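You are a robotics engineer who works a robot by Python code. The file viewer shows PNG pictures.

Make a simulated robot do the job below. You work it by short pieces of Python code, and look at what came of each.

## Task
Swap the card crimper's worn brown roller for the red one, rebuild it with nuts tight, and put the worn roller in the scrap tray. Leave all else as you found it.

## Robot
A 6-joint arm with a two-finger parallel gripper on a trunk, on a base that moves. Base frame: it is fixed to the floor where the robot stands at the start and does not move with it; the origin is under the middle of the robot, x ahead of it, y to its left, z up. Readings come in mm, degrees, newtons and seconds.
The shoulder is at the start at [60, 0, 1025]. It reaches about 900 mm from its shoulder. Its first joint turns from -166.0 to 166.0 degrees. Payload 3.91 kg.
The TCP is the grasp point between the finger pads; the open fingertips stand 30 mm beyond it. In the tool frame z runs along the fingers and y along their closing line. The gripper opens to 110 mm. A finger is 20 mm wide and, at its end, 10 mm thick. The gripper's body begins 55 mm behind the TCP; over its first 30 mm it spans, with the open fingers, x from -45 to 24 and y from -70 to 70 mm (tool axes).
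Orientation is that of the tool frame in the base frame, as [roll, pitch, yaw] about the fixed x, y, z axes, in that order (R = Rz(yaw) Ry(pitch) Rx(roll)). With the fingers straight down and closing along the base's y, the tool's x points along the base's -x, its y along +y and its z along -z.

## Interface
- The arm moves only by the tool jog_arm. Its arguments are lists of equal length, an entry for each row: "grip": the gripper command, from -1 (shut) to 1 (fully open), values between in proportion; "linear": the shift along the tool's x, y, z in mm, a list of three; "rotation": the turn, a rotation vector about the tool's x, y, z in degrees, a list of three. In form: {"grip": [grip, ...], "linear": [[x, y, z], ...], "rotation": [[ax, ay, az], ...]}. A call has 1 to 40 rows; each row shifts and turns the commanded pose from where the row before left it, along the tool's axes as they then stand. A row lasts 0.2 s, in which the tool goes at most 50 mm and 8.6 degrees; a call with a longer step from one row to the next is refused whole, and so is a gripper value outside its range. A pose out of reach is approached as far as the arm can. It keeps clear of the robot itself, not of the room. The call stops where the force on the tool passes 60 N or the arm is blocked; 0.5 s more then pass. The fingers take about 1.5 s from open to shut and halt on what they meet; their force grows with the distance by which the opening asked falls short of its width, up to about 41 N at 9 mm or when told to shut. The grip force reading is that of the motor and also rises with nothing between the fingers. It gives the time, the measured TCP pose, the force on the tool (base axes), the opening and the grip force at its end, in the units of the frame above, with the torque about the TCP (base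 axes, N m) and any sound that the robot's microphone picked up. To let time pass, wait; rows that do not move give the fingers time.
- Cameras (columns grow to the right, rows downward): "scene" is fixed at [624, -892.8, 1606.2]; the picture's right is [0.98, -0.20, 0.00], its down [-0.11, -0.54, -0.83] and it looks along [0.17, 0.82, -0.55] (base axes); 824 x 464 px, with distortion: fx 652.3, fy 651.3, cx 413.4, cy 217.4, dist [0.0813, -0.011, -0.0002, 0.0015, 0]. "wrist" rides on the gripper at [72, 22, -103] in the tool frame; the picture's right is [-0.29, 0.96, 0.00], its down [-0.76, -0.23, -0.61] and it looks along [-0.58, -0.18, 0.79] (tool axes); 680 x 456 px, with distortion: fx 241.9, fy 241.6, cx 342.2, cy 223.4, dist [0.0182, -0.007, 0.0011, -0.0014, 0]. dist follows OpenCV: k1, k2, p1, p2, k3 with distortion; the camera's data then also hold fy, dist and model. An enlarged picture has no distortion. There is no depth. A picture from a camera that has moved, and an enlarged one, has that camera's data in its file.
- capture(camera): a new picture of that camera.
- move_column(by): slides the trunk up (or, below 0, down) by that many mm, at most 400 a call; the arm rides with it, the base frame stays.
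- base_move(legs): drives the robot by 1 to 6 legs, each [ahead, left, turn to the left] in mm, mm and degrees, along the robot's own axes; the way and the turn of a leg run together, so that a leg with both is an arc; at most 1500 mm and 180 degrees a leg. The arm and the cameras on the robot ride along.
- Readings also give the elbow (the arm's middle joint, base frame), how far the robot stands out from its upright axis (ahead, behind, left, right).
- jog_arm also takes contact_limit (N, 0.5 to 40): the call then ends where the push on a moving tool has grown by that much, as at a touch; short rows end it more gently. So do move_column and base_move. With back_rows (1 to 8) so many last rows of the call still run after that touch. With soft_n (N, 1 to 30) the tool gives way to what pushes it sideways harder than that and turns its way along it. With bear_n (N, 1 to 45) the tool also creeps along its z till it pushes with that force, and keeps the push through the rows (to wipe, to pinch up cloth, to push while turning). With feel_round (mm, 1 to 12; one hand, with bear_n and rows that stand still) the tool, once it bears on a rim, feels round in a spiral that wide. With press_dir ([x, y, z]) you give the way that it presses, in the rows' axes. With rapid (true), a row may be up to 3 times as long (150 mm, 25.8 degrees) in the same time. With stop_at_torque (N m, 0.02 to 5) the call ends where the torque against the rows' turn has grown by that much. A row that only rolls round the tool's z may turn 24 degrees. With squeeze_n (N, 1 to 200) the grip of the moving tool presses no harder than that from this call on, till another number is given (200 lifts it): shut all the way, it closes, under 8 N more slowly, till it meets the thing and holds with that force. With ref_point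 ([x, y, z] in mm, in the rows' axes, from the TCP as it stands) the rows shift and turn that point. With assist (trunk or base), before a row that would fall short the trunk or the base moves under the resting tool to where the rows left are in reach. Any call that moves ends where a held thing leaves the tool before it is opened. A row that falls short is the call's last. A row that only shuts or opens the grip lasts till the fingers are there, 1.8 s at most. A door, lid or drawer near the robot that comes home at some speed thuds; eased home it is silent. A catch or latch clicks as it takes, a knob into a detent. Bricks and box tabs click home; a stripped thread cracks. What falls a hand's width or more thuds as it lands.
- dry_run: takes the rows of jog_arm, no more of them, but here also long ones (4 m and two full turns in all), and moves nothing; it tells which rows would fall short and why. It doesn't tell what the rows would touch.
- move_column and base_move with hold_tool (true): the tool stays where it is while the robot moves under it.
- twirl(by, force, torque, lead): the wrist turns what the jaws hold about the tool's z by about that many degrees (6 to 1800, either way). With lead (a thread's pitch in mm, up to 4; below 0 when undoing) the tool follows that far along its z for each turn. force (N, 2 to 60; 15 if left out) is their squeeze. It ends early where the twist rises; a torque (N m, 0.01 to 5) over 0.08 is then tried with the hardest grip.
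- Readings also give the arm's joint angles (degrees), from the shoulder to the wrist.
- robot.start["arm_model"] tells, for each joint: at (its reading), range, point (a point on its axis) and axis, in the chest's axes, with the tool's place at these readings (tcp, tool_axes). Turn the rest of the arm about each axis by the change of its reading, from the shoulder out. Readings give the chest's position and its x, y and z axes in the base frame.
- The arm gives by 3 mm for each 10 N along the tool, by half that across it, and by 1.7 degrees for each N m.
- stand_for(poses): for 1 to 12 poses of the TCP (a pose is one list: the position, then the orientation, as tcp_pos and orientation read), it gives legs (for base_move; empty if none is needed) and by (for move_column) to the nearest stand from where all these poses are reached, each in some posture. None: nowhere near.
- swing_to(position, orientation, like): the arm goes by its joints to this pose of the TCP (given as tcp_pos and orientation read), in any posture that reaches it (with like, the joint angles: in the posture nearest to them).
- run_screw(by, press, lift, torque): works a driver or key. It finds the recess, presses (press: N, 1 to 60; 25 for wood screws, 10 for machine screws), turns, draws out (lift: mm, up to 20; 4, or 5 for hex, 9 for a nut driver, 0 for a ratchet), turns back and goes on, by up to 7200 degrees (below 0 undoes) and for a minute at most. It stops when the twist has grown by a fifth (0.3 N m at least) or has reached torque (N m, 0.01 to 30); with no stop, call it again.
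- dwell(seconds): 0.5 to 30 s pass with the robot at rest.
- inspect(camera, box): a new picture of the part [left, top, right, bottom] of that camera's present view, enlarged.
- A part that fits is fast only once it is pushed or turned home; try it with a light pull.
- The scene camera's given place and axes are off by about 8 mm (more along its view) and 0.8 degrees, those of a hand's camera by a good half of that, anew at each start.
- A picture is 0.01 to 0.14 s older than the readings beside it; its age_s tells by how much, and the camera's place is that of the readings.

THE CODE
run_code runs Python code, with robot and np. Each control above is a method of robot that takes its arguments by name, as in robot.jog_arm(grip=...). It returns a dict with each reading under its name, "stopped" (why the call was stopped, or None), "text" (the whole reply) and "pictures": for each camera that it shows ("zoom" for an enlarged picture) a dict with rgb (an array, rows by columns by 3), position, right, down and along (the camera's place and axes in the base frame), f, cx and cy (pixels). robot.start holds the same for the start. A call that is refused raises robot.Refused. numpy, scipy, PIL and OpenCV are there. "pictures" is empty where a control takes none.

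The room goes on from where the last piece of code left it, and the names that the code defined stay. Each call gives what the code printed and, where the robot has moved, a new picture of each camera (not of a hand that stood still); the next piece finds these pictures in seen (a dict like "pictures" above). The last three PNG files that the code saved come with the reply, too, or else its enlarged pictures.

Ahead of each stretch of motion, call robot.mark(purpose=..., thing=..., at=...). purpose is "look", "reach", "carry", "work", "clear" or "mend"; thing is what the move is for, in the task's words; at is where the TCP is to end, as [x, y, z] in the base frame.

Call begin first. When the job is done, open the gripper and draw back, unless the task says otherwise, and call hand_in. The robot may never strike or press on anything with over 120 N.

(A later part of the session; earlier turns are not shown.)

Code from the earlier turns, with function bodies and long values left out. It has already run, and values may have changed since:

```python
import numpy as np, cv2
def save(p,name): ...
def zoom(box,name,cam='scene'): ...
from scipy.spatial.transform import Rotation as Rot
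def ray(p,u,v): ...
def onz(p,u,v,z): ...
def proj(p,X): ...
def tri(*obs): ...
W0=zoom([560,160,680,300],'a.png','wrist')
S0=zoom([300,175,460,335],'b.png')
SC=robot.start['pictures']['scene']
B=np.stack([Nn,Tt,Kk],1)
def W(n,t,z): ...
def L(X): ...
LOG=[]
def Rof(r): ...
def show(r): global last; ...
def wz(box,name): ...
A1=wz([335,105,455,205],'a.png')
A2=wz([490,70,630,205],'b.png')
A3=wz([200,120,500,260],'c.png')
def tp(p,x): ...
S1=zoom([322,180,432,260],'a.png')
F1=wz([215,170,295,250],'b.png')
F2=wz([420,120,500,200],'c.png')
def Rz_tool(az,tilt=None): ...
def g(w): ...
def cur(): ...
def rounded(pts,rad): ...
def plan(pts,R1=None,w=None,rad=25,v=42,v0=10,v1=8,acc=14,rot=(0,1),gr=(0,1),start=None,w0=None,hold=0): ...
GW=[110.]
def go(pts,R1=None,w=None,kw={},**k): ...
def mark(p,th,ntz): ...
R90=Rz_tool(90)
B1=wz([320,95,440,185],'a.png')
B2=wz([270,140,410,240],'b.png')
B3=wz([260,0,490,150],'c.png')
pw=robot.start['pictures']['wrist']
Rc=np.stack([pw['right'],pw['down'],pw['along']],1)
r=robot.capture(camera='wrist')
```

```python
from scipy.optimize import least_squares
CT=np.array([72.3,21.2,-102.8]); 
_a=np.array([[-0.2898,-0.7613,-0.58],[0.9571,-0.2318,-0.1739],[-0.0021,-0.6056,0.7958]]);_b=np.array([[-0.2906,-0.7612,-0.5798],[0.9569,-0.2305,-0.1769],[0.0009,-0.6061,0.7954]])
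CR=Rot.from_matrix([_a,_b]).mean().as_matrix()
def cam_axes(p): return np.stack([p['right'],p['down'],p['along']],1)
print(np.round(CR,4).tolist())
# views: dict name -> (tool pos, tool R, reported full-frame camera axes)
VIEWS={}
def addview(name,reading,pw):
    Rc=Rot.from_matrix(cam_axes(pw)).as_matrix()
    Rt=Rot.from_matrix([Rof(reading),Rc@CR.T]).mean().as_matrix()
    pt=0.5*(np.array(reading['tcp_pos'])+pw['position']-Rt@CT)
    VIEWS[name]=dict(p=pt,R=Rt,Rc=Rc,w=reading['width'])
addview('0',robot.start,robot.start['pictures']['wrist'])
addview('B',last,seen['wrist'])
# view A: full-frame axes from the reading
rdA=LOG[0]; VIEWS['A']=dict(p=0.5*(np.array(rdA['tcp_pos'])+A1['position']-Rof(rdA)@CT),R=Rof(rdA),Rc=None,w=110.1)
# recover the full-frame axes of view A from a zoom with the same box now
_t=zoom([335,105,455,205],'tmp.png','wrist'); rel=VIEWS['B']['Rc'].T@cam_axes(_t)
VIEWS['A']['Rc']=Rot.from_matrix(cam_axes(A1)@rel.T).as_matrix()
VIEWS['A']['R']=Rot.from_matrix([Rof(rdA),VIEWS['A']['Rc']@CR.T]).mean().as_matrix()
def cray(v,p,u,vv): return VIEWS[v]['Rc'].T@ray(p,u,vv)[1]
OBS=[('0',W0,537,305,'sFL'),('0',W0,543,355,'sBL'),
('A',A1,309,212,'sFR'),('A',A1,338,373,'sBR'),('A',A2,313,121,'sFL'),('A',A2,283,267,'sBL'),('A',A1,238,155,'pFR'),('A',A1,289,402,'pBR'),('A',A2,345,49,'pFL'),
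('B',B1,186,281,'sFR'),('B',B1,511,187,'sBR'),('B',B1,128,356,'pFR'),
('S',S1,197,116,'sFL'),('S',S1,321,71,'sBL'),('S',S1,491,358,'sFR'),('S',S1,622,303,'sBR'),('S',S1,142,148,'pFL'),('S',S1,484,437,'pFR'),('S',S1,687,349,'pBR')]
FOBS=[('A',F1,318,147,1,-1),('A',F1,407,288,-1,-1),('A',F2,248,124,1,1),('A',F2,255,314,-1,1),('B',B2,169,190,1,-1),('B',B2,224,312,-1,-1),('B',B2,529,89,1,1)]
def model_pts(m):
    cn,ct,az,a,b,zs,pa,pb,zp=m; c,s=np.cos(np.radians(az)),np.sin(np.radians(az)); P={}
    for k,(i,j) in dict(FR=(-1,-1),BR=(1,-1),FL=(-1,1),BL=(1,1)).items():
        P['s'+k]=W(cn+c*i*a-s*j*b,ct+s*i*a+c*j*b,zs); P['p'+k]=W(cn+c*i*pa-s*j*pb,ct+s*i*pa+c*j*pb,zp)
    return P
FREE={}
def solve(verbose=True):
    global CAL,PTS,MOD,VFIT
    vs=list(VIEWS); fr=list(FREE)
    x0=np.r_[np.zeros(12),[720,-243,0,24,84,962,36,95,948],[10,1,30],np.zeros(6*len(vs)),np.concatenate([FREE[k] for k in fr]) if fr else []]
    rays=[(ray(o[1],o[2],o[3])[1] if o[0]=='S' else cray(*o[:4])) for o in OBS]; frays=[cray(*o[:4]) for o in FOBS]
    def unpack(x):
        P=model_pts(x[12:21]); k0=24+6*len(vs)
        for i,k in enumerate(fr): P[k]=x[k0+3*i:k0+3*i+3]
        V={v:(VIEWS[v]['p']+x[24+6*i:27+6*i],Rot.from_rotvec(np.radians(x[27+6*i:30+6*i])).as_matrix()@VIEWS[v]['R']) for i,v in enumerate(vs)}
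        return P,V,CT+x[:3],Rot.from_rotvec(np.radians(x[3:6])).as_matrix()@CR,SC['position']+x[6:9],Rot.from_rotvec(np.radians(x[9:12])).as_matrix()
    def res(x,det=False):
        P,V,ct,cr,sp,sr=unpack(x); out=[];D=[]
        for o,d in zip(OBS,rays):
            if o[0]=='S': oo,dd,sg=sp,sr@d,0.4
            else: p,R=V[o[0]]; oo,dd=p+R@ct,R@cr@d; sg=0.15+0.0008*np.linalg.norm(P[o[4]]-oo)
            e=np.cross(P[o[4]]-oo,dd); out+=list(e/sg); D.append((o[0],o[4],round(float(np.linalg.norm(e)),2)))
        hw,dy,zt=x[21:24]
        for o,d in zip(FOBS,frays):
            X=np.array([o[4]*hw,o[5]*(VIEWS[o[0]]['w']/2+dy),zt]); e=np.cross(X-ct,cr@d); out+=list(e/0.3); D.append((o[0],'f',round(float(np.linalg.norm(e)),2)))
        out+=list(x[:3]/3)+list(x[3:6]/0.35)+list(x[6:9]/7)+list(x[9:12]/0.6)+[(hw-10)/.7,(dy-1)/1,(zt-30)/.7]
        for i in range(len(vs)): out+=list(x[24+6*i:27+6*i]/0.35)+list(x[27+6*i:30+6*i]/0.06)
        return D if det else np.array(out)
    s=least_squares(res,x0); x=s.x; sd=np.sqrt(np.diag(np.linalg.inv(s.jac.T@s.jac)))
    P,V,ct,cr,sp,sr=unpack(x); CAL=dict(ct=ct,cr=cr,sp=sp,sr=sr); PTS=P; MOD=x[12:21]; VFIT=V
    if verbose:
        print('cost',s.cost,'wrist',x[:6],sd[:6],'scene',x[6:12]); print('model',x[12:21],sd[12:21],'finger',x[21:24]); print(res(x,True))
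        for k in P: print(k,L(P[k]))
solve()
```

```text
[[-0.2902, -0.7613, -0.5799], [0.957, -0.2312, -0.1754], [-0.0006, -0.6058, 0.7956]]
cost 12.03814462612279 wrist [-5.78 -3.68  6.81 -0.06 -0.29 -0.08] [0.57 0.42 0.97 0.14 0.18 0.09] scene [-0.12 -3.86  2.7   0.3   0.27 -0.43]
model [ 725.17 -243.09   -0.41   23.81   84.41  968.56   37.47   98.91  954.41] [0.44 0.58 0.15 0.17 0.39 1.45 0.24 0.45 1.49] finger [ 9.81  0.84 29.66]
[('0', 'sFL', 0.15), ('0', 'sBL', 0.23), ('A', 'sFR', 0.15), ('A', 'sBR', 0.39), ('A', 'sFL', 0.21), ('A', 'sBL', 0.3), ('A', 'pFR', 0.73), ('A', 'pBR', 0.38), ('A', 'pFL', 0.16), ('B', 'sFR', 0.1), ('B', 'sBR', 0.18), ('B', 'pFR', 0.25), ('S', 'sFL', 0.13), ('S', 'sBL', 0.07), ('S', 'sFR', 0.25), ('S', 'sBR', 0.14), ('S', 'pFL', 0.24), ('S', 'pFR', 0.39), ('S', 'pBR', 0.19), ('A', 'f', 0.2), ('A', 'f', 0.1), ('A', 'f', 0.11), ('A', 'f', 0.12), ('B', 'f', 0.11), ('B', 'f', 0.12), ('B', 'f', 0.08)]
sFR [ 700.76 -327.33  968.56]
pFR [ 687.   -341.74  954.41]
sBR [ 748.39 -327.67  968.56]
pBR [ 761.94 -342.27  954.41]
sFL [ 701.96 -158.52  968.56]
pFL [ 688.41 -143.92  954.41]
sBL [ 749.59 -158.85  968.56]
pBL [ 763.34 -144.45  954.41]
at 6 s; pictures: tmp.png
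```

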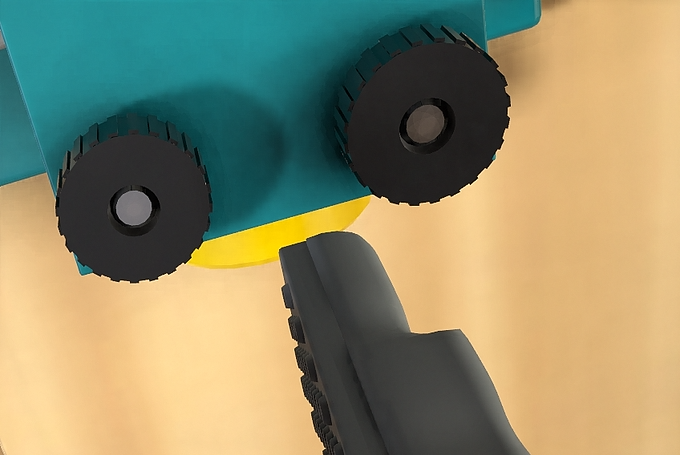

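```python
def fixS(p):
    q=dict(p); q['position']=CAL['sp']
    for k in ('right','down','along'): q[k]=CAL['sr']@p[k]
    return q
def fixW(p,v):
    q=dict(p); pt,R=VFIT[v] if v in VFIT else (VIEWS[v]['p'],VIEWS[v]['R']); q['position']=pt+R@CAL['ct']; M=R@CAL['cr']@VIEWS[v]['Rc'].T
    for k in ('right','down','along'): q[k]=M@p[k]
    return q
def on(p,u,v,ax,val):
    o,d=ray(p,u,v); o=L(o); d=L(d); return o+d*(val-o[ax])/d[ax]
S2=zoom([370,222,440,302],'a.png'); S3=zoom([305,135,405,200],'b.png'); S4=zoom([355,262,455,330],'c.png')
```

```text
at 6 s; pictures: a.png, b.png, c.png
```

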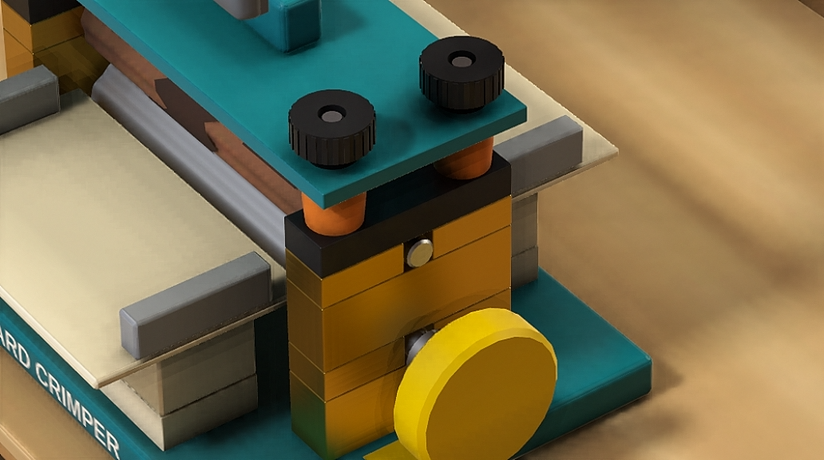

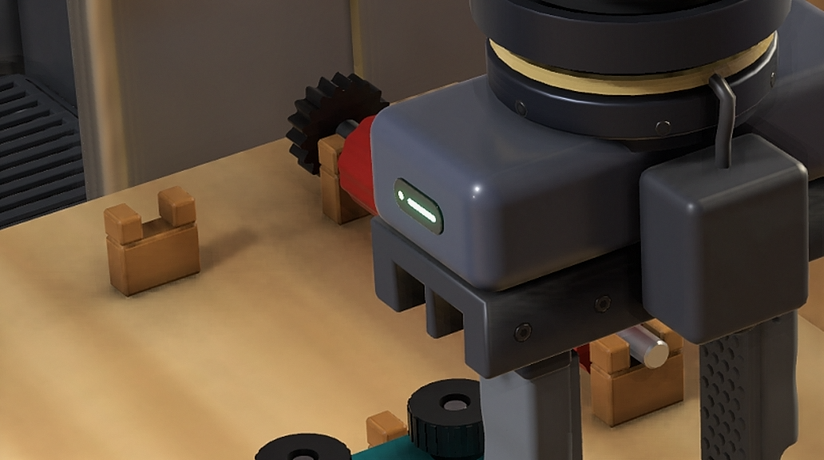

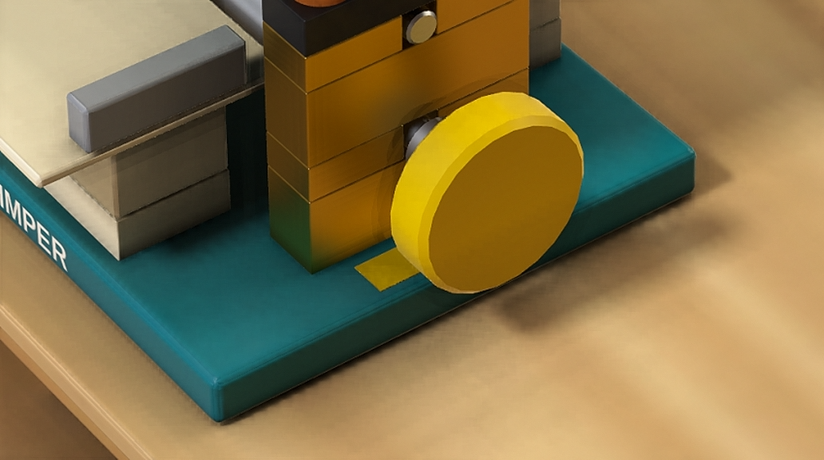

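```python
s2=fixS(S2); s4=fixS(S4); s1=fixS(S1); s3=fixS(S3); s0=fixS(S0)
print('plate corner',on(s2,325,195,1,-341.8),on(s2,325,208,1,-341.8))
print('nut top centre',on(s2,332,112,1,-327.3),'stud',on(s2,332,116,1,-327.3))
b1=fixW(B1,'B'); a1=fixW(A1,'A')
print('nut top tri',L(tri((s2,332,112),(b1,187,282),(a1,309,213))[0]))
for z in (970,971): print('nut d',z,[on(s2,*q,2,z) for q in [(290,113),(374,111),(332,89),(332,135)]], [on(b1,*q,2,z) for q in [(102,283),(273,283),(187,199),(187,365)]])
print('nut rim bottom',on(s2,332,165,1,-327.3-11.5))
for tt in (-336,-337,-338):
    print(tt,[on(s2,*q,1,tt) for q in [(321,250),(321,279),(323,308),(325,374),(326,402),(511,162),(511,195)]], on(s4,313,273,1,tt))
print('cap top corners',[on(s2,*q,2,930) for q in [(285,217),(321,250),(511,162)]])
print('spacer',[on(s2,*q,1,-327.3) for q in [(304,212),(366,212)]],on(s2,335,236,1,-335.5))
print('axle end',on(s2,421,252,0,724.6), on(s2,408,254,1,-339),on(s2,433,250,1,-339))
print('base', on(s4,219,381,1,-355),on(s4,220,422,1,-355),on(s4,695,155,1,-355),on(s4,694,191,1,-355))
a2=fixW(A2,'A')
for a,b in [((a2,385,404),(s3,657,353)),((a2,493,218),(s3,133,222))]:
    X,e=tri(a,b);print(L(X),e)
print('handle',[on(s1,*q,2,972) for q in [(326,154),(360,140),(446,246),(483,232)]], on(s1,447,294,2,954.4))
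b3=fixW(B3,'B'); print([L(tri((b3,*a),(s1,*b))[0]) for a,b in [((280,202),(446,247)),((349,183),(483,232))]])
```

```text
plate corner [ 688.01 -341.8   954.15] [ 687.87 -341.8   949.48]
nut top centre [ 701.12 -327.3   970.04] stud [ 701.08 -327.3   968.62]
nut top tri [ 700.89 -327.29  969.74]
nut d 970 [array([ 691.  , -320.22,  970.  ]), array([ 711.31, -334.29,  970.  ]), array([ 707.91, -317.6 ,  970.  ]), array([ 694.52, -336.74,  970.  ])] [array([ 688.94, -323.38,  970.  ]), array([ 713.03, -330.72,  970.  ]), array([ 704.22, -315.32,  970.  ]), array([ 697.4 , -339.47,  970.  ])]
nut d 971 [array([ 690.23, -321.41,  971.  ]), array([ 710.5 , -335.44,  971.  ]), array([ 707.11, -318.78,  971.  ]), array([ 693.74, -337.9 ,  971.  ])] [array([ 689.08, -323.02,  971.  ]), array([ 713.04, -330.33,  971.  ]), array([ 704.28, -315.01,  971.  ]), array([ 697.49, -339.02,  971.  ])]
nut rim bottom [ 692.81 -338.8   961.13]
-336 [array([ 689.85, -336.  ,  929.57]), array([ 689.51, -336.  ,  918.85]), array([ 689.89, -336.  ,  907.67]), array([ 689.83, -336.  ,  882.22]), array([ 689.86, -336.  ,  871.2 ]), array([ 760.72, -336.  ,  930.7 ]), array([ 760.75, -336.  ,  918.11])] [ 689.89 -336.    847.37]
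-337 [array([ 689.18, -337.  ,  930.49]), array([ 688.84, -337.  ,  919.78]), array([ 689.22, -337.  ,  908.62]), array([ 689.16, -337.  ,  883.2 ]), array([ 689.19, -337.  ,  872.2 ]), array([ 759.96, -337.  ,  931.62]), array([ 759.99, -337.  ,  919.05])] [ 689.22 -337.    848.4 ]
-338 [array([ 688.51, -338.  ,  931.41]), array([ 688.18, -338.  ,  920.72]), array([ 688.55, -338.  ,  909.57]), array([ 688.5 , -338.  ,  884.19]), array([ 688.53, -338.  ,  873.2 ]), array([ 759.2 , -338.  ,  932.53]), array([ 759.23, -338.  ,  919.98])] [ 688.56 -338.    849.43]
cap top corners [array([ 690.18, -316.61,  930.  ]), array([ 689.53, -336.47,  930.  ]), array([ 761.3 , -335.24,  930.  ])]
spacer [array([ 690.02, -327.3 ,  938.36]), array([ 712.39, -327.3 ,  928.24])] [ 695.34 -335.5   931.96]
axle end [ 724.6  -338.45  914.26] [ 719.36 -339.    916.25] [ 728.7  -339.    913.46]
base [ 647.44 -355.    846.43] [ 647.14 -355.    832.62] [ 803.3  -355.    843.77] [ 803.31 -355.    831.12]
[909.6  -19.38 863.02] [0.1, 0.1]
[ 657.18 -205.78 1085.71] [20.4, 20.4]
handle [array([ 720.11, -207.76,  972.  ]), array([ 733.35, -207.27,  972.  ]), array([ 720.8 , -274.33,  972.  ]), array([ 734.28, -274.79,  972.  ])] [ 720.42 -274.46  954.4 ]
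[array([ 718.5 , -276.93,  973.88]), array([ 732.18, -277.63,  974.3 ])]
at 6 s; pictures: none, as the robot has not moved
```

```python
import os
if os.path.exists('tmp.png'): os.remove('tmp.png')
print({k:(L(v[0]),L(VIEWS[k]['p'])) for k,v in VFIT.items()})
NV=[0]
def snap():
    """fuse TCP reading and wrist camera pose of the resting robot; returns view name"""
    pw=robot.capture(camera='wrist')['pictures']['wrist']; NV[0]+=1; nm='v%d'%NV[0]
    Rc=Rot.from_matrix(cam_axes(pw)).as_matrix()
    Rt=Rot.from_matrix([Rof(last),Rc@CR.T]).mean().as_matrix()
    pt=0.5*(np.array(last['tcp_pos'])+pw['position']-Rt@CT)
    ALLV[nm]=dict(p=pt,R=Rt,Rc=Rc,w=last['width'],t=last['time_s']); return nm
ALLV={}; CURV=[None]
def curv():
    if CURV[0] is None or ALLV[CURV[0]]['t']!=last['time_s']: CURV[0]=snap()
    return CURV[0]
def cur():
    v=ALLV[curv()]; return L(v['p']),v['R']
def fixW(p,v):
    q=dict(p); V=ALLV.get(v) or VIEWS[v]; pt,R=VFIT[v] if v in VFIT else (V['p'],V['R']); q['position']=pt+R@CAL['ct']; M=R@CAL['cr']@V['Rc'].T
    for k in ('right','down','along'): q[k]=M@p[k]
    return q
def wz(box,name):
    v=curv(); p=zoom(box,name,'wrist'); q=fixW(p,v); q['raw']=p; q['view']=v; return q
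def sz(box,name):
    p=zoom(box,name); q=fixS(p); q['raw']=p; return q
mark('reach','nut',(700.8,-327.3,987.5))
r=go([(700.8,-327.3,1015),(700.8,-327.3,987.5)],R90,w=34,start=(L(VFIT['B'][0]),VFIT['B'][1]),v=25,gr=(0,.6),rot=(0,.6))
print(cur()[0])
C1=wz([285,140,405,230],'a.png'); C2=sz([365,200,435,262],'b.png')
```

```text
{'0': (array([ 236.52, -388.04, 1142.1 ]), array([ 236.52, -388.02, 1142.1 ])), 'B': (array([ 696.78, -327.38, 1050.19]), array([ 696.87, -327.36, 1050.24])), 'A': (array([ 652.55, -365.95, 1142.23]), array([ 652.46, -365.99, 1142.19]))}
t 7.5 ntz [ 701.8  -327.24  986.7 ] xaz 89.9 tilt [-0.1  0.1] F [-0.39 -0.37 -0.3 ] M [-0.01, 0.02, 0.0] w 34.4 gf 0.0 stop None
[ 701.8  -327.84  987.11]
at 8 s; pictures: scene, wrist, a.png, b.png
```

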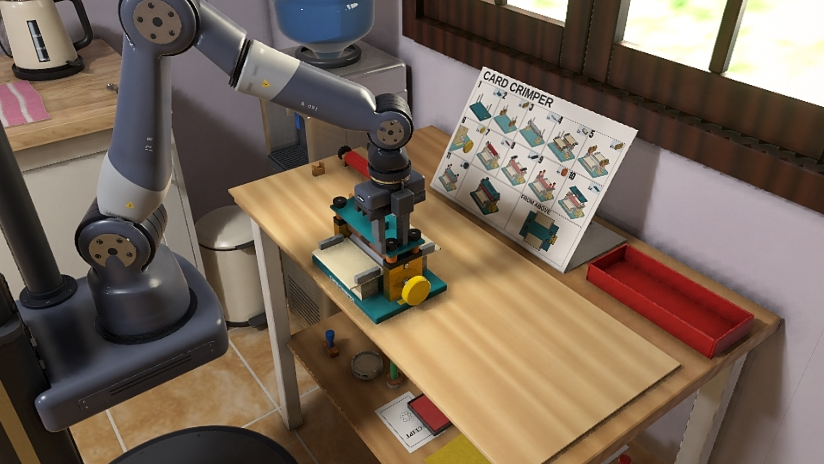

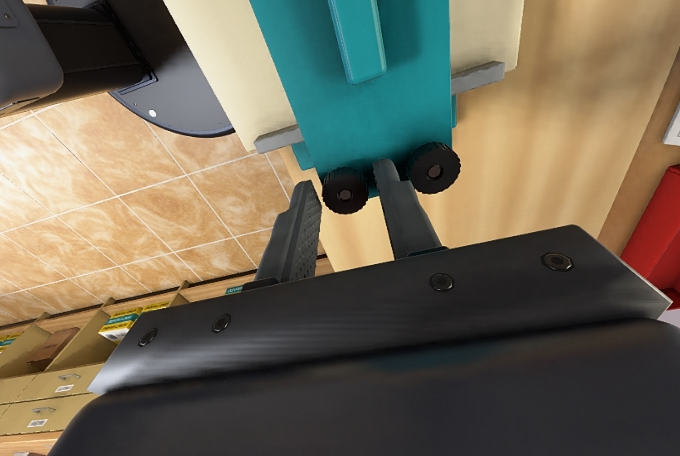

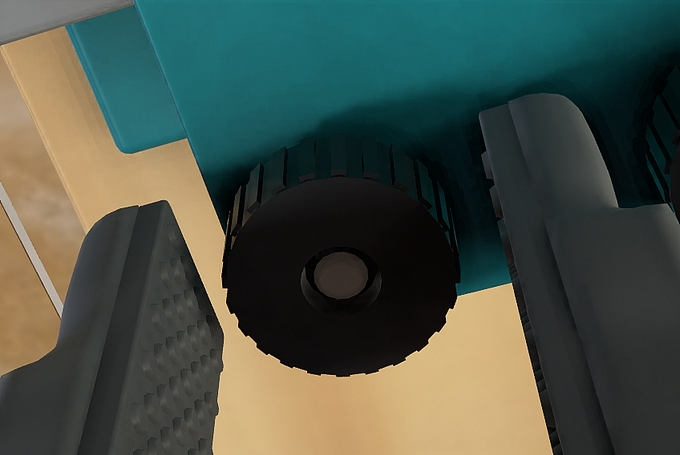

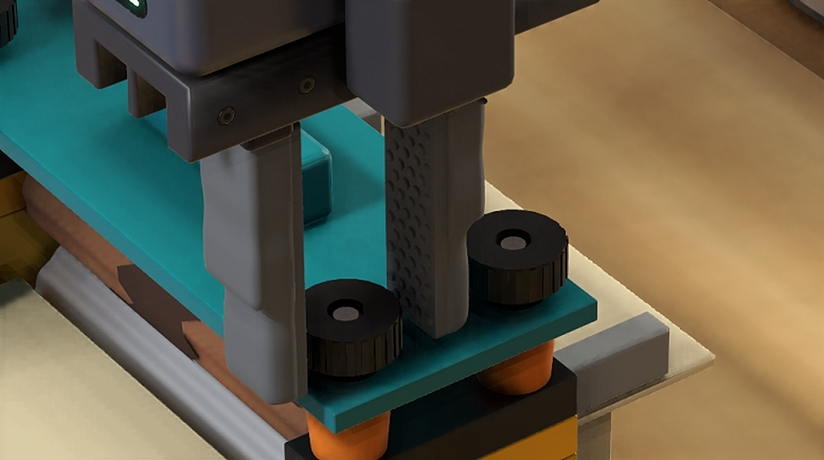

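```python
def addobs(p,u,v,name):
    if 'view' in p:
        VIEWS[p['view']]=ALLV[p['view']]; OBS.append((p['view'],p['raw'],u,v,name))
    else: OBS.append(('S',p['raw'],u,v,name))
print(on(C1,341,275,2,968.56), on(C1,342,280,2,970), cur()[0])
addobs(C1,341,275,'sFR'); FOBS+= [(C1['view'],C1['raw'],168,199,1,-1),(C1['view'],C1['raw'],478,111,1,1),(C1['view'],C1['raw'],224,331,-1,-1)]
solve()
print(L(VFIT[C1['view']][0]))
# fingertip in scene
v=VFIT[C1['view']]
c2=fixS(C2['raw'])
for x in [(-10,18,30),(10,18,30),(-10,-18,30)]: print(x,proj(c2,v[0]+v[1]@np.array(x)))
```

```text
[ 701.57 -327.02  968.56] [ 701.72 -326.82  970.  ] [ 701.8  -327.84  987.11]
cost 15.188887100174622 wrist [-5.97 -3.75  6.83 -0.06 -0.26 -0.09] [0.48 0.39 0.9  0.14 0.15 0.09] scene [ 0.26 -4.77  2.82  0.31  0.28 -0.42]
model [ 725.46 -243.08   -0.41   23.81   84.53  968.14   37.53   99.04  953.99] [0.37 0.5  0.15 0.16 0.33 1.19 0.22 0.37 1.22] finger [ 9.7   0.8  29.66]
[('0', 'sFL', 0.17), ('0', 'sBL', 0.21), ('A', 'sFR', 0.13), ('A', 'sBR', 0.37), ('A', 'sFL', 0.19), ('A', 'sBL', 0.28), ('A', 'pFR', 0.74), ('A', 'pBR', 0.35), ('A', 'pFL', 0.16), ('B', 'sFR', 0.14), ('B', 'sBR', 0.15), ('B', 'pFR', 0.29), ('S', 'sFL', 0.13), ('S', 'sBL', 0.05), ('S', 'sFR', 0.27), ('S', 'sBR', 0.14), ('S', 'pFL', 0.25), ('S', 'pFR', 0.41), ('S', 'pBR', 0.21), ('v1', 'sFR', 0.15), ('A', 'f', 0.25), ('A', 'f', 0.07), ('A', 'f', 0.11), ('A', 'f', 0.28), ('B', 'f', 0.07), ('B', 'f', 0.17), ('B', 'f', 0.08), ('v1', 'f', 0.1), ('v1', 'f', 0.04), ('v1', 'f', 0.54)]
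sFR [ 701.04 -327.43  968.14]
pFR [ 687.22 -341.84  953.99]
sBR [ 748.66 -327.77  968.14]
pBR [ 762.27 -342.38  953.99]
sFL [ 702.25 -158.38  968.14]
pFL [ 688.64 -143.77  953.99]
sBL [ 749.87 -158.72  968.14]
pBL [ 763.69 -144.31  953.99]
[ 701.54 -327.86  987.17]
(-10, 18, 30) [[437.63 345.41]]
(10, 18, 30) [[387.48 305.2 ]]
(-10, -18, 30) [[308.65 401.1 ]]
at 8 s; pictures: none, as the robot has not moved
```

```python
mark('work','nut',(701,-327.4,990))
r=show(robot.twirl(by=-720,force=20,torque=1.0,lead=-1.25)); print(r['text'])
C3=wz([285,140,405,230],'a.png'); C4=sz([365,200,435,262],'b.png')
```

```text
t 53.9 ntz [ 700.7  -327.96  988.4 ] xaz -90.4 tilt [-0.2 -0.2] F [ 0.06 -0.36 -0.1 ] M [-0.01, -0.03, 0.01] w 40.4 gf 0.1 stop None
time_s: 53.9
tcp_pos: [773.6, -9.2, 988.4]
orientation: [179.8, -0.2, -66.0]
ft_force: [0.2, -0.3, -0.1]
mean force: [0.12, -0.31, -0.01]
moment: [0.0, -0.03, 0.01]
width: 40.4
grasp_force: 0.1
joint angles: [30.5, 26.1, 0.0, 89.3, -0.2, 64.7, -120.2]
elbow: [483.0, 24.8, 1364.3]
trunk travel left (down, up): [-465.0, 125.0]
robot x, y, heading: [298.7, 16.8, 24.3]
stands out: [481.0, 296.0, 296.0, 315.0]
chest position: [297.7, 14.0, 1024.0]
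chest axes: [[0.9114, 0.4115, -0.0005], [-0.4115, 0.9114, 0.0], [0.0005, 0.0002, 1.0]]
fingers rolled: -720.0
strokes: 5
at 54 s; pictures: scene, wrist, a.png, b.png
```

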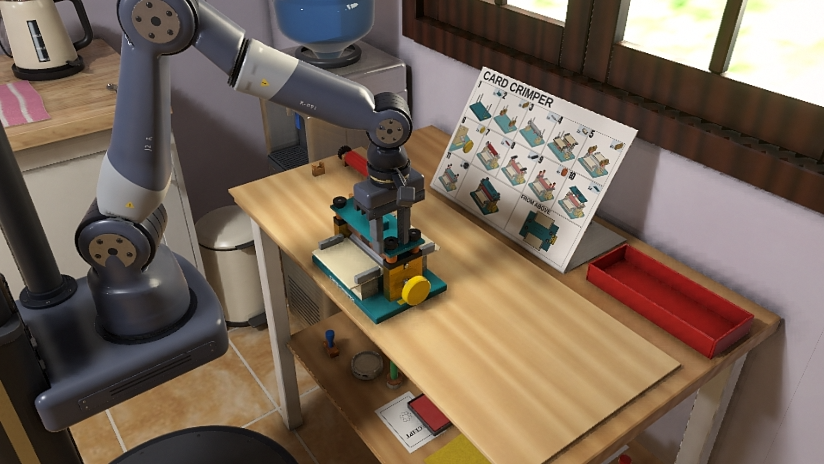

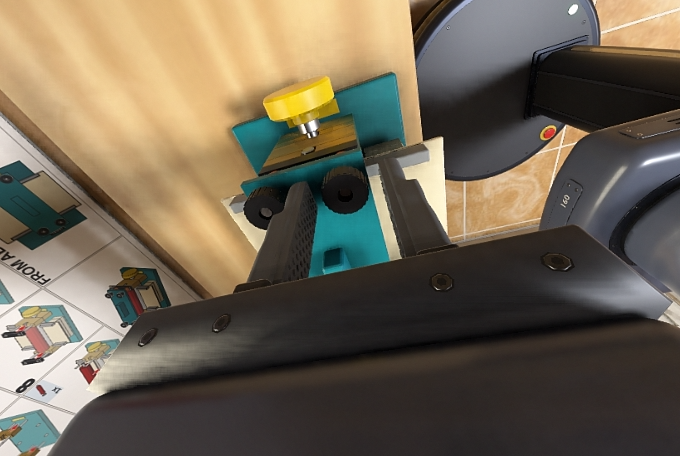

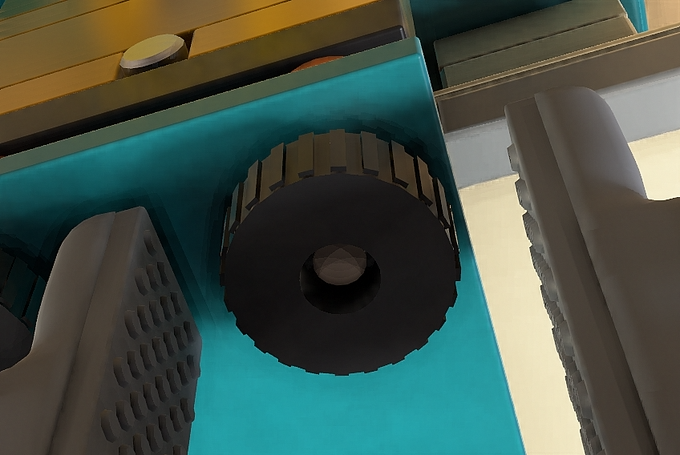

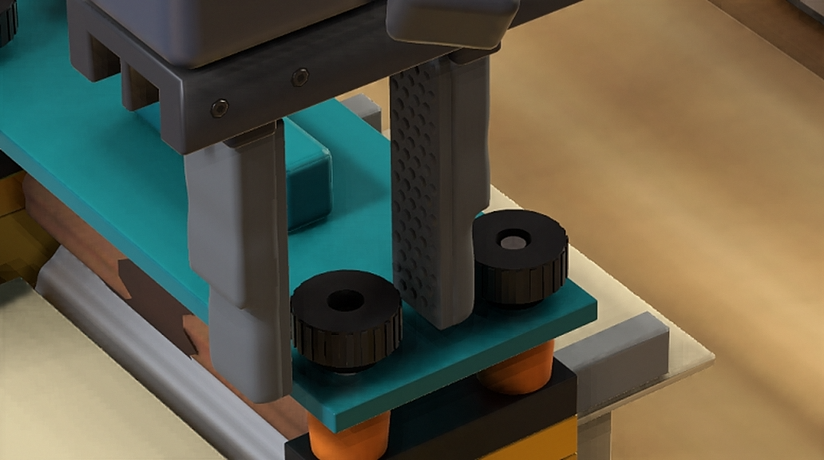

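```python
c4=fixS(C4['raw']); c2=fixS(C2['raw'])
print(on(c2,346,310,1,-327.4),on(c4,346,300,1,-327.4), on(c2,346,279,1,-317),on(c4,346,269.5,1,-317))
addobs(C3,340,264,'sFR'); addobs(C3,419,54,'pFR')
solve(); print(L(VFIT[C3['view']][0]))
c3=fixW(C3['raw'],C3['view']); print(on(c3,341,279,1,-327.4))
```

```text
[ 701.41 -327.4   968.94] [ 701.49 -327.4   971.7 ] [ 708.67 -317.    968.69] [ 708.75 -317.    971.33]
cost 17.536236698341177 wrist [-6.36 -3.62  6.98  0.01 -0.14 -0.07] [0.43 0.35 0.89 0.12 0.13 0.09] scene [-0.29 -7.14  3.44  0.28  0.27 -0.43]
model [ 725.27 -243.48   -0.4    23.89   84.62  966.96   37.63   99.27  952.66] [0.34 0.42 0.15 0.14 0.31 0.89 0.2  0.35 0.93] finger [ 9.68  0.74 29.65]
[('0', 'sFL', 0.18), ('0', 'sBL', 0.34), ('A', 'sFR', 0.14), ('A', 'sBR', 0.37), ('A', 'sFL', 0.16), ('A', 'sBL', 0.36), ('A', 'pFR', 0.82), ('A', 'pBR', 0.32), ('A', 'pFL', 0.23), ('B', 'sFR', 0.13), ('B', 'sBR', 0.23), ('B', 'pFR', 0.26), ('S', 'sFL', 0.13), ('S', 'sBL', 0.09), ('S', 'sFR', 0.22), ('S', 'sBR', 0.07), ('S', 'pFL', 0.27), ('S', 'pFR', 0.4), ('S', 'pBR', 0.2), ('v1', 'sFR', 0.17), ('v2', 'sFR', 0.14), ('v2', 'pFR', 0.21), ('A', 'f', 0.26), ('A', 'f', 0.09), ('A', 'f', 0.08), ('A', 'f', 0.32), ('B', 'f', 0.09), ('B', 'f', 0.16), ('B', 'f', 0.08), ('v1', 'f', 0.08), ('v1', 'f', 0.05), ('v1', 'f', 0.54)]
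sFR [ 700.79 -327.93  966.96]
pFR [ 686.95 -342.49  952.66]
sBR [ 748.58 -328.26  966.96]
pBR [ 762.21 -343.01  952.66]
sFL [ 701.97 -158.7   966.96]
pFL [ 688.33 -143.94  952.66]
sBL [ 749.75 -159.03  966.96]
pBL [ 763.59 -144.47  952.66]
[ 700.29 -327.57  988.78]
[ 700.74 -327.4   969.47]
at 54 s; pictures: none, as the robot has not moved
```

```python
mark('work','nut',(700.7,-327.8,996))
r=show(robot.twirl(by=-1800,force=15,lead=-1.4)); print(r['text'])
C5=wz([285,140,405,230],'a.png'); C6=sz([365,200,435,262],'b.png')
```

```text
t 109.2 ntz [ 702.72 -327.88  996.5 ] xaz -59.6 tilt [-0.42 -0.48] F [-0.33 -0.73  0.2 ] M [0.01, 0.0, 0.01] w 25.2 gf 12.3 stop it has come off its thread and is still held
time_s: 109.2
tcp_pos: [775.4, -8.3, 996.5]
orientation: [179.4, -0.2, -35.2]
ft_force: [0.0, -0.8, 0.2]
moment: [0.01, 0.01, 0.01]
width: 25.2
grasp_force: 12.3
joint angles: [30.4, 25.5, 0.0, 88.3, -0.5, 66.2, -150.7]
elbow: [481.4, 23.7, 1365.7]
trunk travel left (down, up): [-465.0, 125.0]
robot x, y, heading: [298.7, 16.8, 24.3]
stands out: [487.0, 296.0, 296.0, 312.0]
chest position: [297.7, 14.0, 1024.0]
chest axes: [[0.9114, 0.4115, -0.0005], [-0.4115, 0.9114, 0.0], [0.0005, 0.0002, 1.0]]
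fingers rolled: -750.0
strokes: 5
stopped: it has come off its thread and is still held
at 109 s; pictures: scene, wrist, a.png, b.png
```

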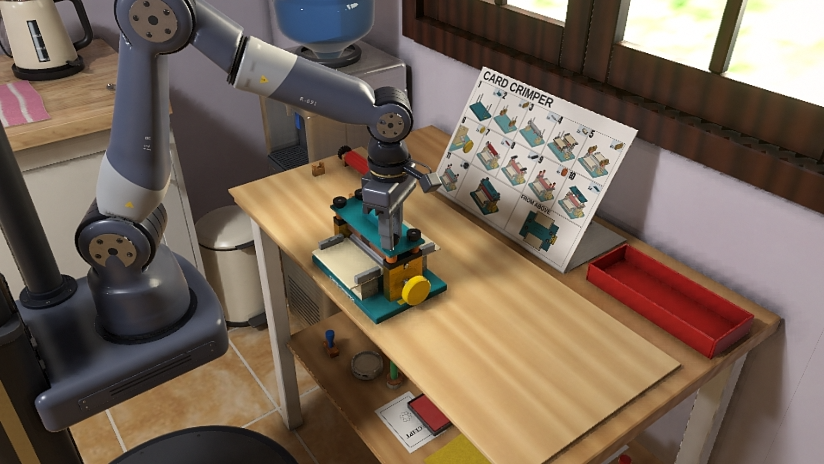

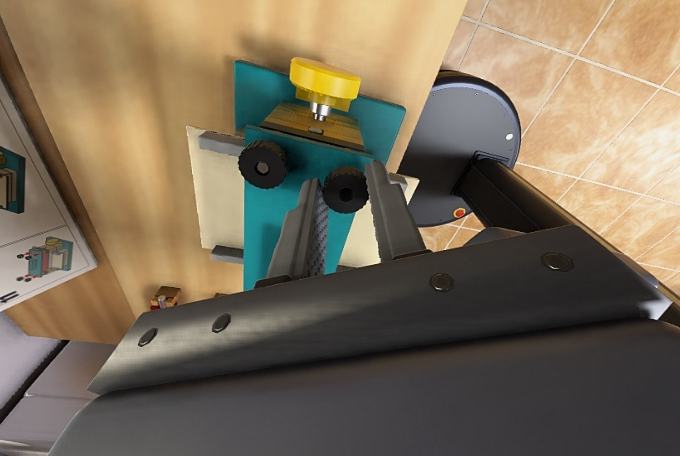

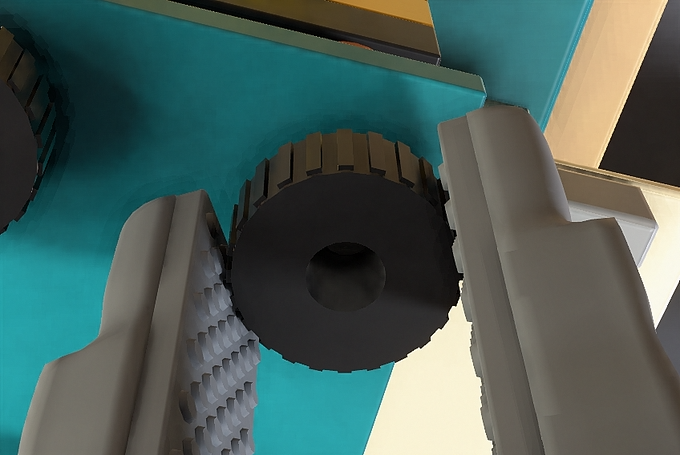

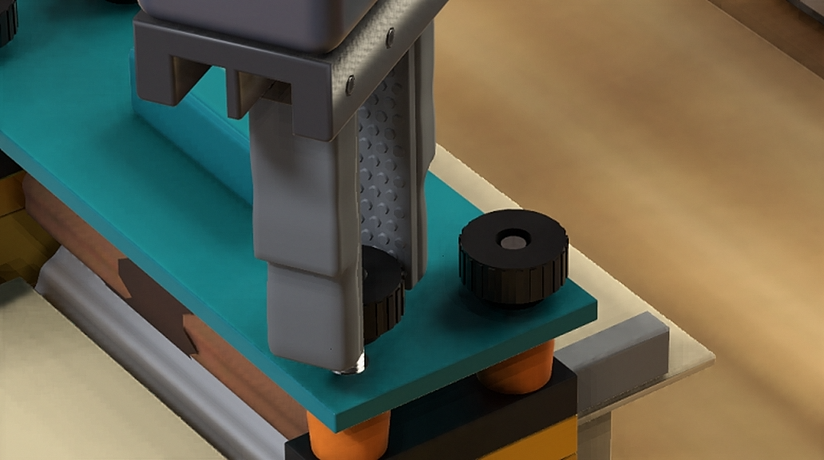

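```python
def azof(R): R=B.T@R; return np.degrees(np.arctan2(R[1,0],R[0,0]))
def az_now():
    q=last['joint angles']; a=180-q[0]-q[6]+(last['robot x, y, heading'][2]-24.4); b=azof(cur()[1]); return b+360*round((a-b)/360)
def plan(pts,az=None,w=None,rad=25,v=45,v0=10,v1=8,acc=14,rot=(0,1),gr=(0,1),start=None,w0=None,hold=0,tilt=None):
    if start is None: p0,R0=cur(); a0=az_now()
    else: p0,R0,a0=start
    if az is None: az=a0; R1=R0
    else: R1=Rz_tool(az,tilt)
    P=rounded([p0]+list(pts),rad); s=np.r_[0,np.cumsum(np.linalg.norm(np.diff(P,axis=0),axis=1))]; S=s[-1]
    Z=lambda a: Rot.from_euler('z',a,degrees=True).as_matrix()
    rv=Rot.from_matrix((Z(az-a0)@R0).T@R1).as_rotvec(); ang=np.hypot(np.degrees(np.linalg.norm(rv)),az-a0)
    n=1
    while True:
        st=np.array([min(v,v0+acc*i,v1+acc*(n-1-i)) for i in range(n)],float)
        if st.sum()>=S:
            u=np.r_[0,np.cumsum(st)]/st.sum()
            ur=np.clip((u-rot[0])/(rot[1]-rot[0]),0,1)
            if np.max(np.diff(ur))*ang<=8.3: break
        n+=1
    ps=np.stack([np.interp(u*S,s,P[:,k]) for k in range(3)],1)
    Rs=[Z((az-a0)*x)@R0@Rot.from_rotvec(rv*x).as_matrix() for x in ur]
    if w0 is None: w0=GW[0]
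    if w is None: w=w0
    ws=w0+(w-w0)*np.clip((u[1:]-gr[0])/(gr[1]-gr[0]),0,1)
    rows=dict(grip=[g(x) for x in ws],linear=[(Rs[i].T@B@(ps[i+1]-ps[i])).tolist() for i in range(n)],rotation=[np.degrees(Rot.from_matrix(Rs[i].T@Rs[i+1]).as_rotvec()).tolist() for i in range(n)])
    for i in range(hold):
        rows['grip'].append(g(w)); rows['linear'].append([0,0,0]); rows['rotation'].append([0,0,0])
    return rows,w
def go(pts,az=None,w=None,kw={},pre=None,**k):
    rows,w=plan(pts,az,w,**k)
    if pre is not None:   # first a row that only works the grip
        rows['grip'].insert(0,g(pre)); rows['linear'].insert(0,[0,0,0]); rows['rotation'].insert(0,[0,0,0])
    r=robot.jog_arm(**rows,**kw); GW[0]=w; show(r); print('   rows',len(rows['grip']),'est',cur()[0]); return r
def touch(dist,step=1.0,lim=2.0,**kw):
    n=int(np.ceil(abs(dist)/step)); d=(cur()[1].T@np.array([0,0,-1.]))*dist/n
    r=robot.jog_arm(grip=[g(GW[0])]*n,linear=[d.tolist()]*n,rotation=[[0,0,0]]*n,contact_limit=lim,**kw); show(r); print('   est',cur()[0]); return r
def grip(w,**kw):
    r=robot.jog_arm(grip=[g(w)],linear=[[0,0,0]],rotation=[[0,0,0]],**kw); GW[0]=w; return show(r)
print(az_now(), 'board',on(fixS(S4),220,422,1,-356))
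GW[0]=0
p=cur()[0]
PARK=dict(nFR=(690,-535),nBR=(760,-535),nFL=(690,5),nBL=(760,5))
mark('carry','nut',(690,-535,864))
r=go([(p[0],p[1],1030),(690,-535,1000),(690,-535,869)],200,rad=[18,70],rot=(.06,.95),v0=8,kw=dict(squeeze_n=20))
r=touch(10); print(r['text'])
```

```text
300.4208941522855 board [ 646.83 -356.    830.81]
t 113.2 ntz [ 689.26 -534.25  869.8 ] xaz -159.9 tilt [ 0.07 -0.19] F [-0.27  0.12 -0.3 ] M [0.02, 0.0, -0.02] w 25.0 gf 19.7 stop None
   rows 17 est [ 689.36 -534.22  870.  ]
t 115.5 ntz [ 688.37 -534.51  863.6 ] xaz -159.9 tilt [ 0.07 -0.19] F [ 0.46 -0.21  0.3 ] M [-0.0, -0.03, 0.02] w 25.0 gf 19.3 stop stopped in row 9: the force on the tool changed by as much as was asked; the commanded pose now lies on the row's line, as far along as the tool got
   est [ 687.54 -533.9   862.84]
time_s: 115.5
tcp_pos: [847.7, -202.4, 863.6]
orientation: [-179.8, 0.0, -135.5]
ft_force: [0.5, 0.0, 0.3]
moment: [0.01, -0.03, 0.02]
width: 25.0
grasp_force: 19.3
joint angles: [50.1, 53.5, 0.0, 67.0, 0.1, 59.2, -70.3]
elbow: [601.3, -81.1, 1266.8]
joints allow a turn about the tool's z of: [240.0, -100.0]
trunk travel left (down, up): [-465.0, 125.0]
robot x, y, heading: [298.7, 16.8, 24.3]
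stands out: [469.0, 296.0, 296.0, 483.0]
chest position: [298.0, 13.4, 1024.0]
chest axes: [[0.9114, 0.4115, -0.0006], [-0.4115, 0.9114, 0.0006], [0.0008, -0.0003, 1.0]]
stopped in row 9: the force on the tool changed by as much as was asked; the commanded pose now lies on the row's line, as far along as the tool got
at 115 s; pictures: scene, wrist
```

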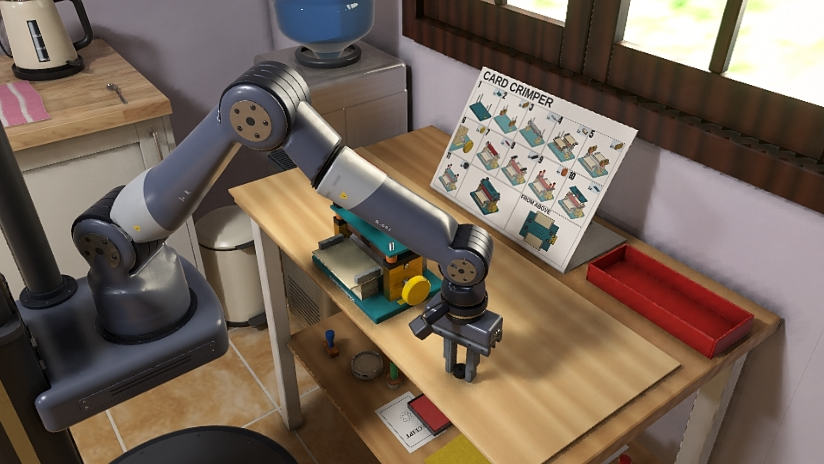

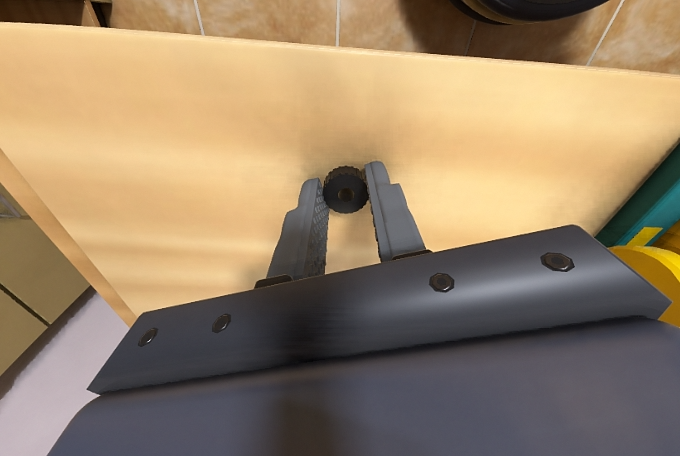

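```python
# filter of the commanded pose: dead reckoning from my rows plus both pose readings
EK=dict(p=None,R=None,P=None,t=None)
def ek_meas():
    v=ALLV[curv()]
    if EK['t']==v['t']: return
    Rm=np.diag([0.45**2]*3+[np.radians(0.07)**2]*3)
    if EK['p'] is None: EK.update(p=v['p'].copy(),R=v['R'].copy(),P=Rm.copy(),t=v['t']); return
    y=np.r_[v['p']-EK['p'],Rot.from_matrix(v['R']@EK['R'].T).as_rotvec()]
    EK['innov']=np.r_[L(y[:3]),np.degrees(y[3:])]
    K=EK['P']@np.linalg.inv(EK['P']+Rm); d=K@y
    EK['p']=EK['p']+d[:3]; EK['R']=Rot.from_rotvec(d[3:]).as_matrix()@EK['R']; EK['P']=(np.eye(6)-K)@EK['P']; EK['t']=v['t']
def ek_rows(rows):
    p0=EK['p'].copy()
    for l,r in zip(rows['linear'],rows['rotation']):
        EK['p']=EK['p']+EK['R']@np.array(l,float); EK['R']=EK['R']@Rot.from_rotvec(np.radians(r)).as_matrix()
    d=EK['p']-p0; F=np.eye(6); F[:3,3:]=-np.array([[0,-d[2],d[1]],[d[2],0,-d[0]],[-d[1],d[0],0]])
    q=0.05+0.002*np.linalg.norm(d)
    EK['P']=F@EK['P']@F.T+np.diag([q*q]*3+[np.radians(0.1*q)**2]*3)
def ek_reset(): EK.update(p=None,t=None,innov=None)
def cur():
    ek_meas(); return L(EK['p']),EK['R']
def jog(rows,**kw):
    cur(); r=robot.jog_arm(**rows,**kw); ek_rows(rows); show(r)
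    if r['stopped']:
        d=sum((np.array(l,float) for l in rows['linear'])); 
        if 'contact_limit' in kw and np.linalg.norm(d[:2])<0.05*abs(d[2])+0.3 and not np.any(np.abs(rows['rotation'])>0.05): EK['P'][2,2]+=1e4
        else: ek_reset()
    if any(k in kw for k in ('soft_n','bear_n','feel_round')): ek_reset()
    print('   rows',len(rows['grip']),'est',cur()[0],'innov',EK.get('innov')); return r
def go(pts,az=None,w=None,kw={},pre=None,**k):
    if pre is not None: k.setdefault('w0',pre); w=pre if w is None else w
    rows,w=plan(pts,az,w,**k)
    if pre is not None:
        rows['grip'].insert(0,g(pre)); rows['linear'].insert(0,[0,0,0]); rows['rotation'].insert(0,[0,0,0])
    r=jog(rows,**kw); GW[0]=w; return r
def touch(dist,step=1.0,lim=2.0,**kw):
    n=int(np.ceil(abs(dist)/step)); d=(cur()[1].T@np.array([0,0,-1.]))*dist/n
    return jog(dict(grip=[g(GW[0])]*n,linear=[d.tolist()]*n,rotation=[[0,0,0]]*n),contact_limit=lim,**kw)
def grip(w,**kw):
    r=jog(dict(grip=[g(w)],linear=[[0,0,0]],rotation=[[0,0,0]]),**kw); GW[0]=w; return r
def twirl(**k):
    r=robot.twirl(**k); ek_reset(); show(r); GW[0]=0 if r['grasp_force']>3 else r['width']
    print('   rolled',r.get('fingers rolled'),'strokes',r.get('strokes'),'q',r['joint angles'],'est',cur()[0]); return r
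cur(); EK['p']=W(688.7,-534.2,863.2)
PLACED={'nFR':dict(p=cur()[0].copy(),az=200)}
D1=wz([285,140,405,230],'a.png')
mark('clear','nut',(688.7,-534.2,900))
grip(36)
s=L(PTS['sBR'])
mark('reach','nut',(s[0],s[1],986.3))
r=go([(688.7,-534.2,1000),(s[0],s[1],1030),(s[0],s[1],986.3)],120,rad=[90,22],rot=(.08,.9))
D2=wz([285,140,405,230],'b.png')
```

```text
t 116.0 ntz [ 689.91 -533.78  861.5 ] xaz -159.9 tilt [ 0.03 -0.09] F [ 0.04  0.09 -0.5 ] M [-0.02, -0.02, 0.0] w 36.1 gf 0.0 stop None
   rows 1 est [ 689.06 -534.01  862.68] innov [ 0.72  0.38 -1.03  0.1   0.08  0.01]
t 119.3 ntz [ 750.77 -327.5   988.2 ] xaz 119.9 tilt [-0.32  0.16] F [-0.13 -0.05  0.  ] M [-0.0, -0.01, 0.01] w 36.1 gf 0.0 stop None
   rows 15 est [ 749.26 -328.14  987.38] innov [ 0.88  0.23  1.61 -0.06  0.3  -0.15]
at 119 s; pictures: scene, wrist, a.png, b.png
```

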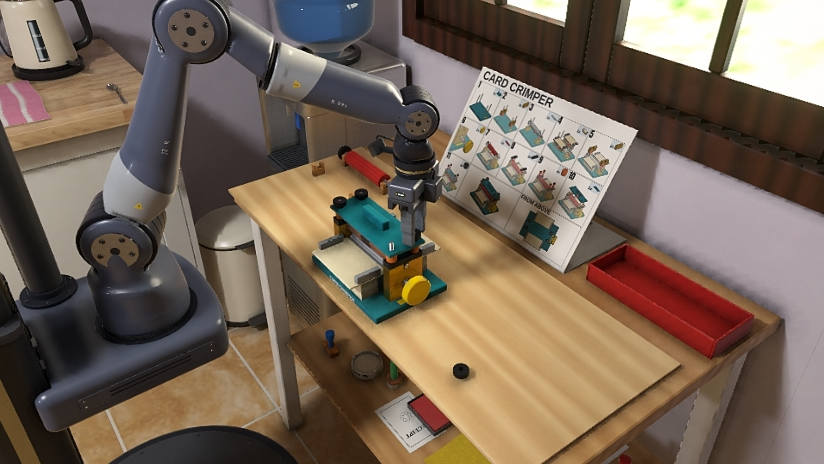

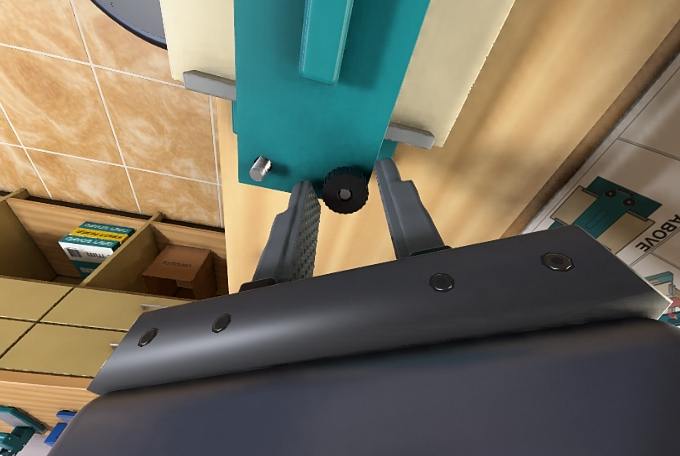

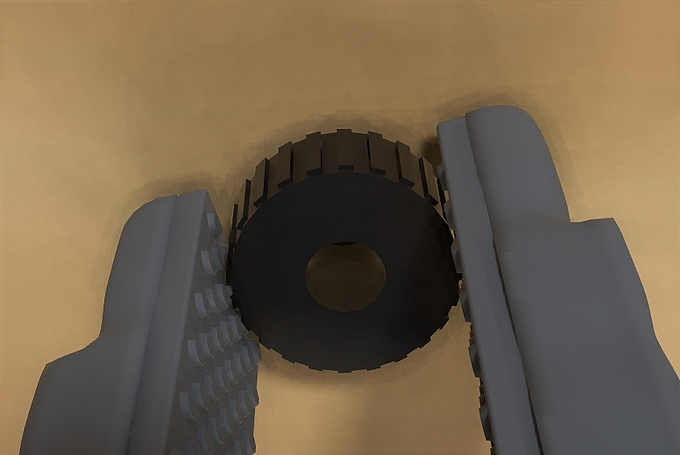

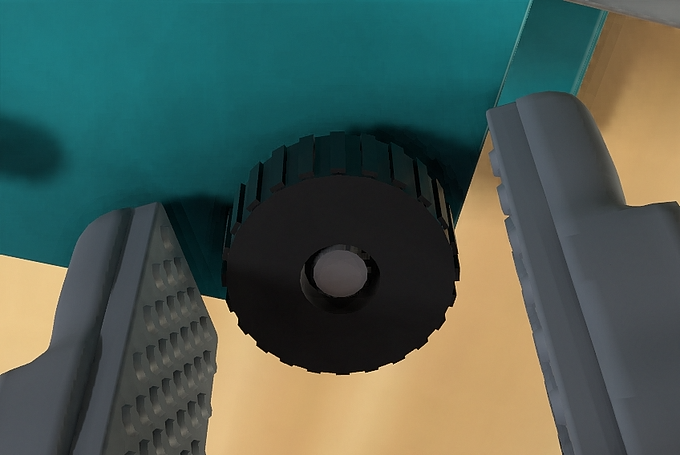

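```python
print(on(D2,340,273,2,966.96),cur()[0]); addobs(D2,340,273,'sBR')
mark('work','nut',(748.6,-328.3,996))
r=twirl(by=-1800,force=20,torque=1.0,lead=-1.4)
D3=wz([285,140,405,230],'a.png'); D4=sz([365,200,435,262],'b.png')
```

```text
[ 748.97 -328.64  966.96] [ 749.26 -328.14  987.38]
t 191.6 ntz [ 750.47 -327.91  992.8 ] xaz -59.1 tilt [-0.91  0.16] F [0.4  0.15 0.4 ] M [0.03, -0.01, 0.02] w 39.2 gf 0.1 stop None
   rolled -1080.0 strokes 7 q [27.6, 32.1, 0.0, 79.5, -0.3, 69.2, -148.5] est [ 748.81 -328.55  992.63]
at 192 s; pictures: scene, wrist, a.png, b.png
```

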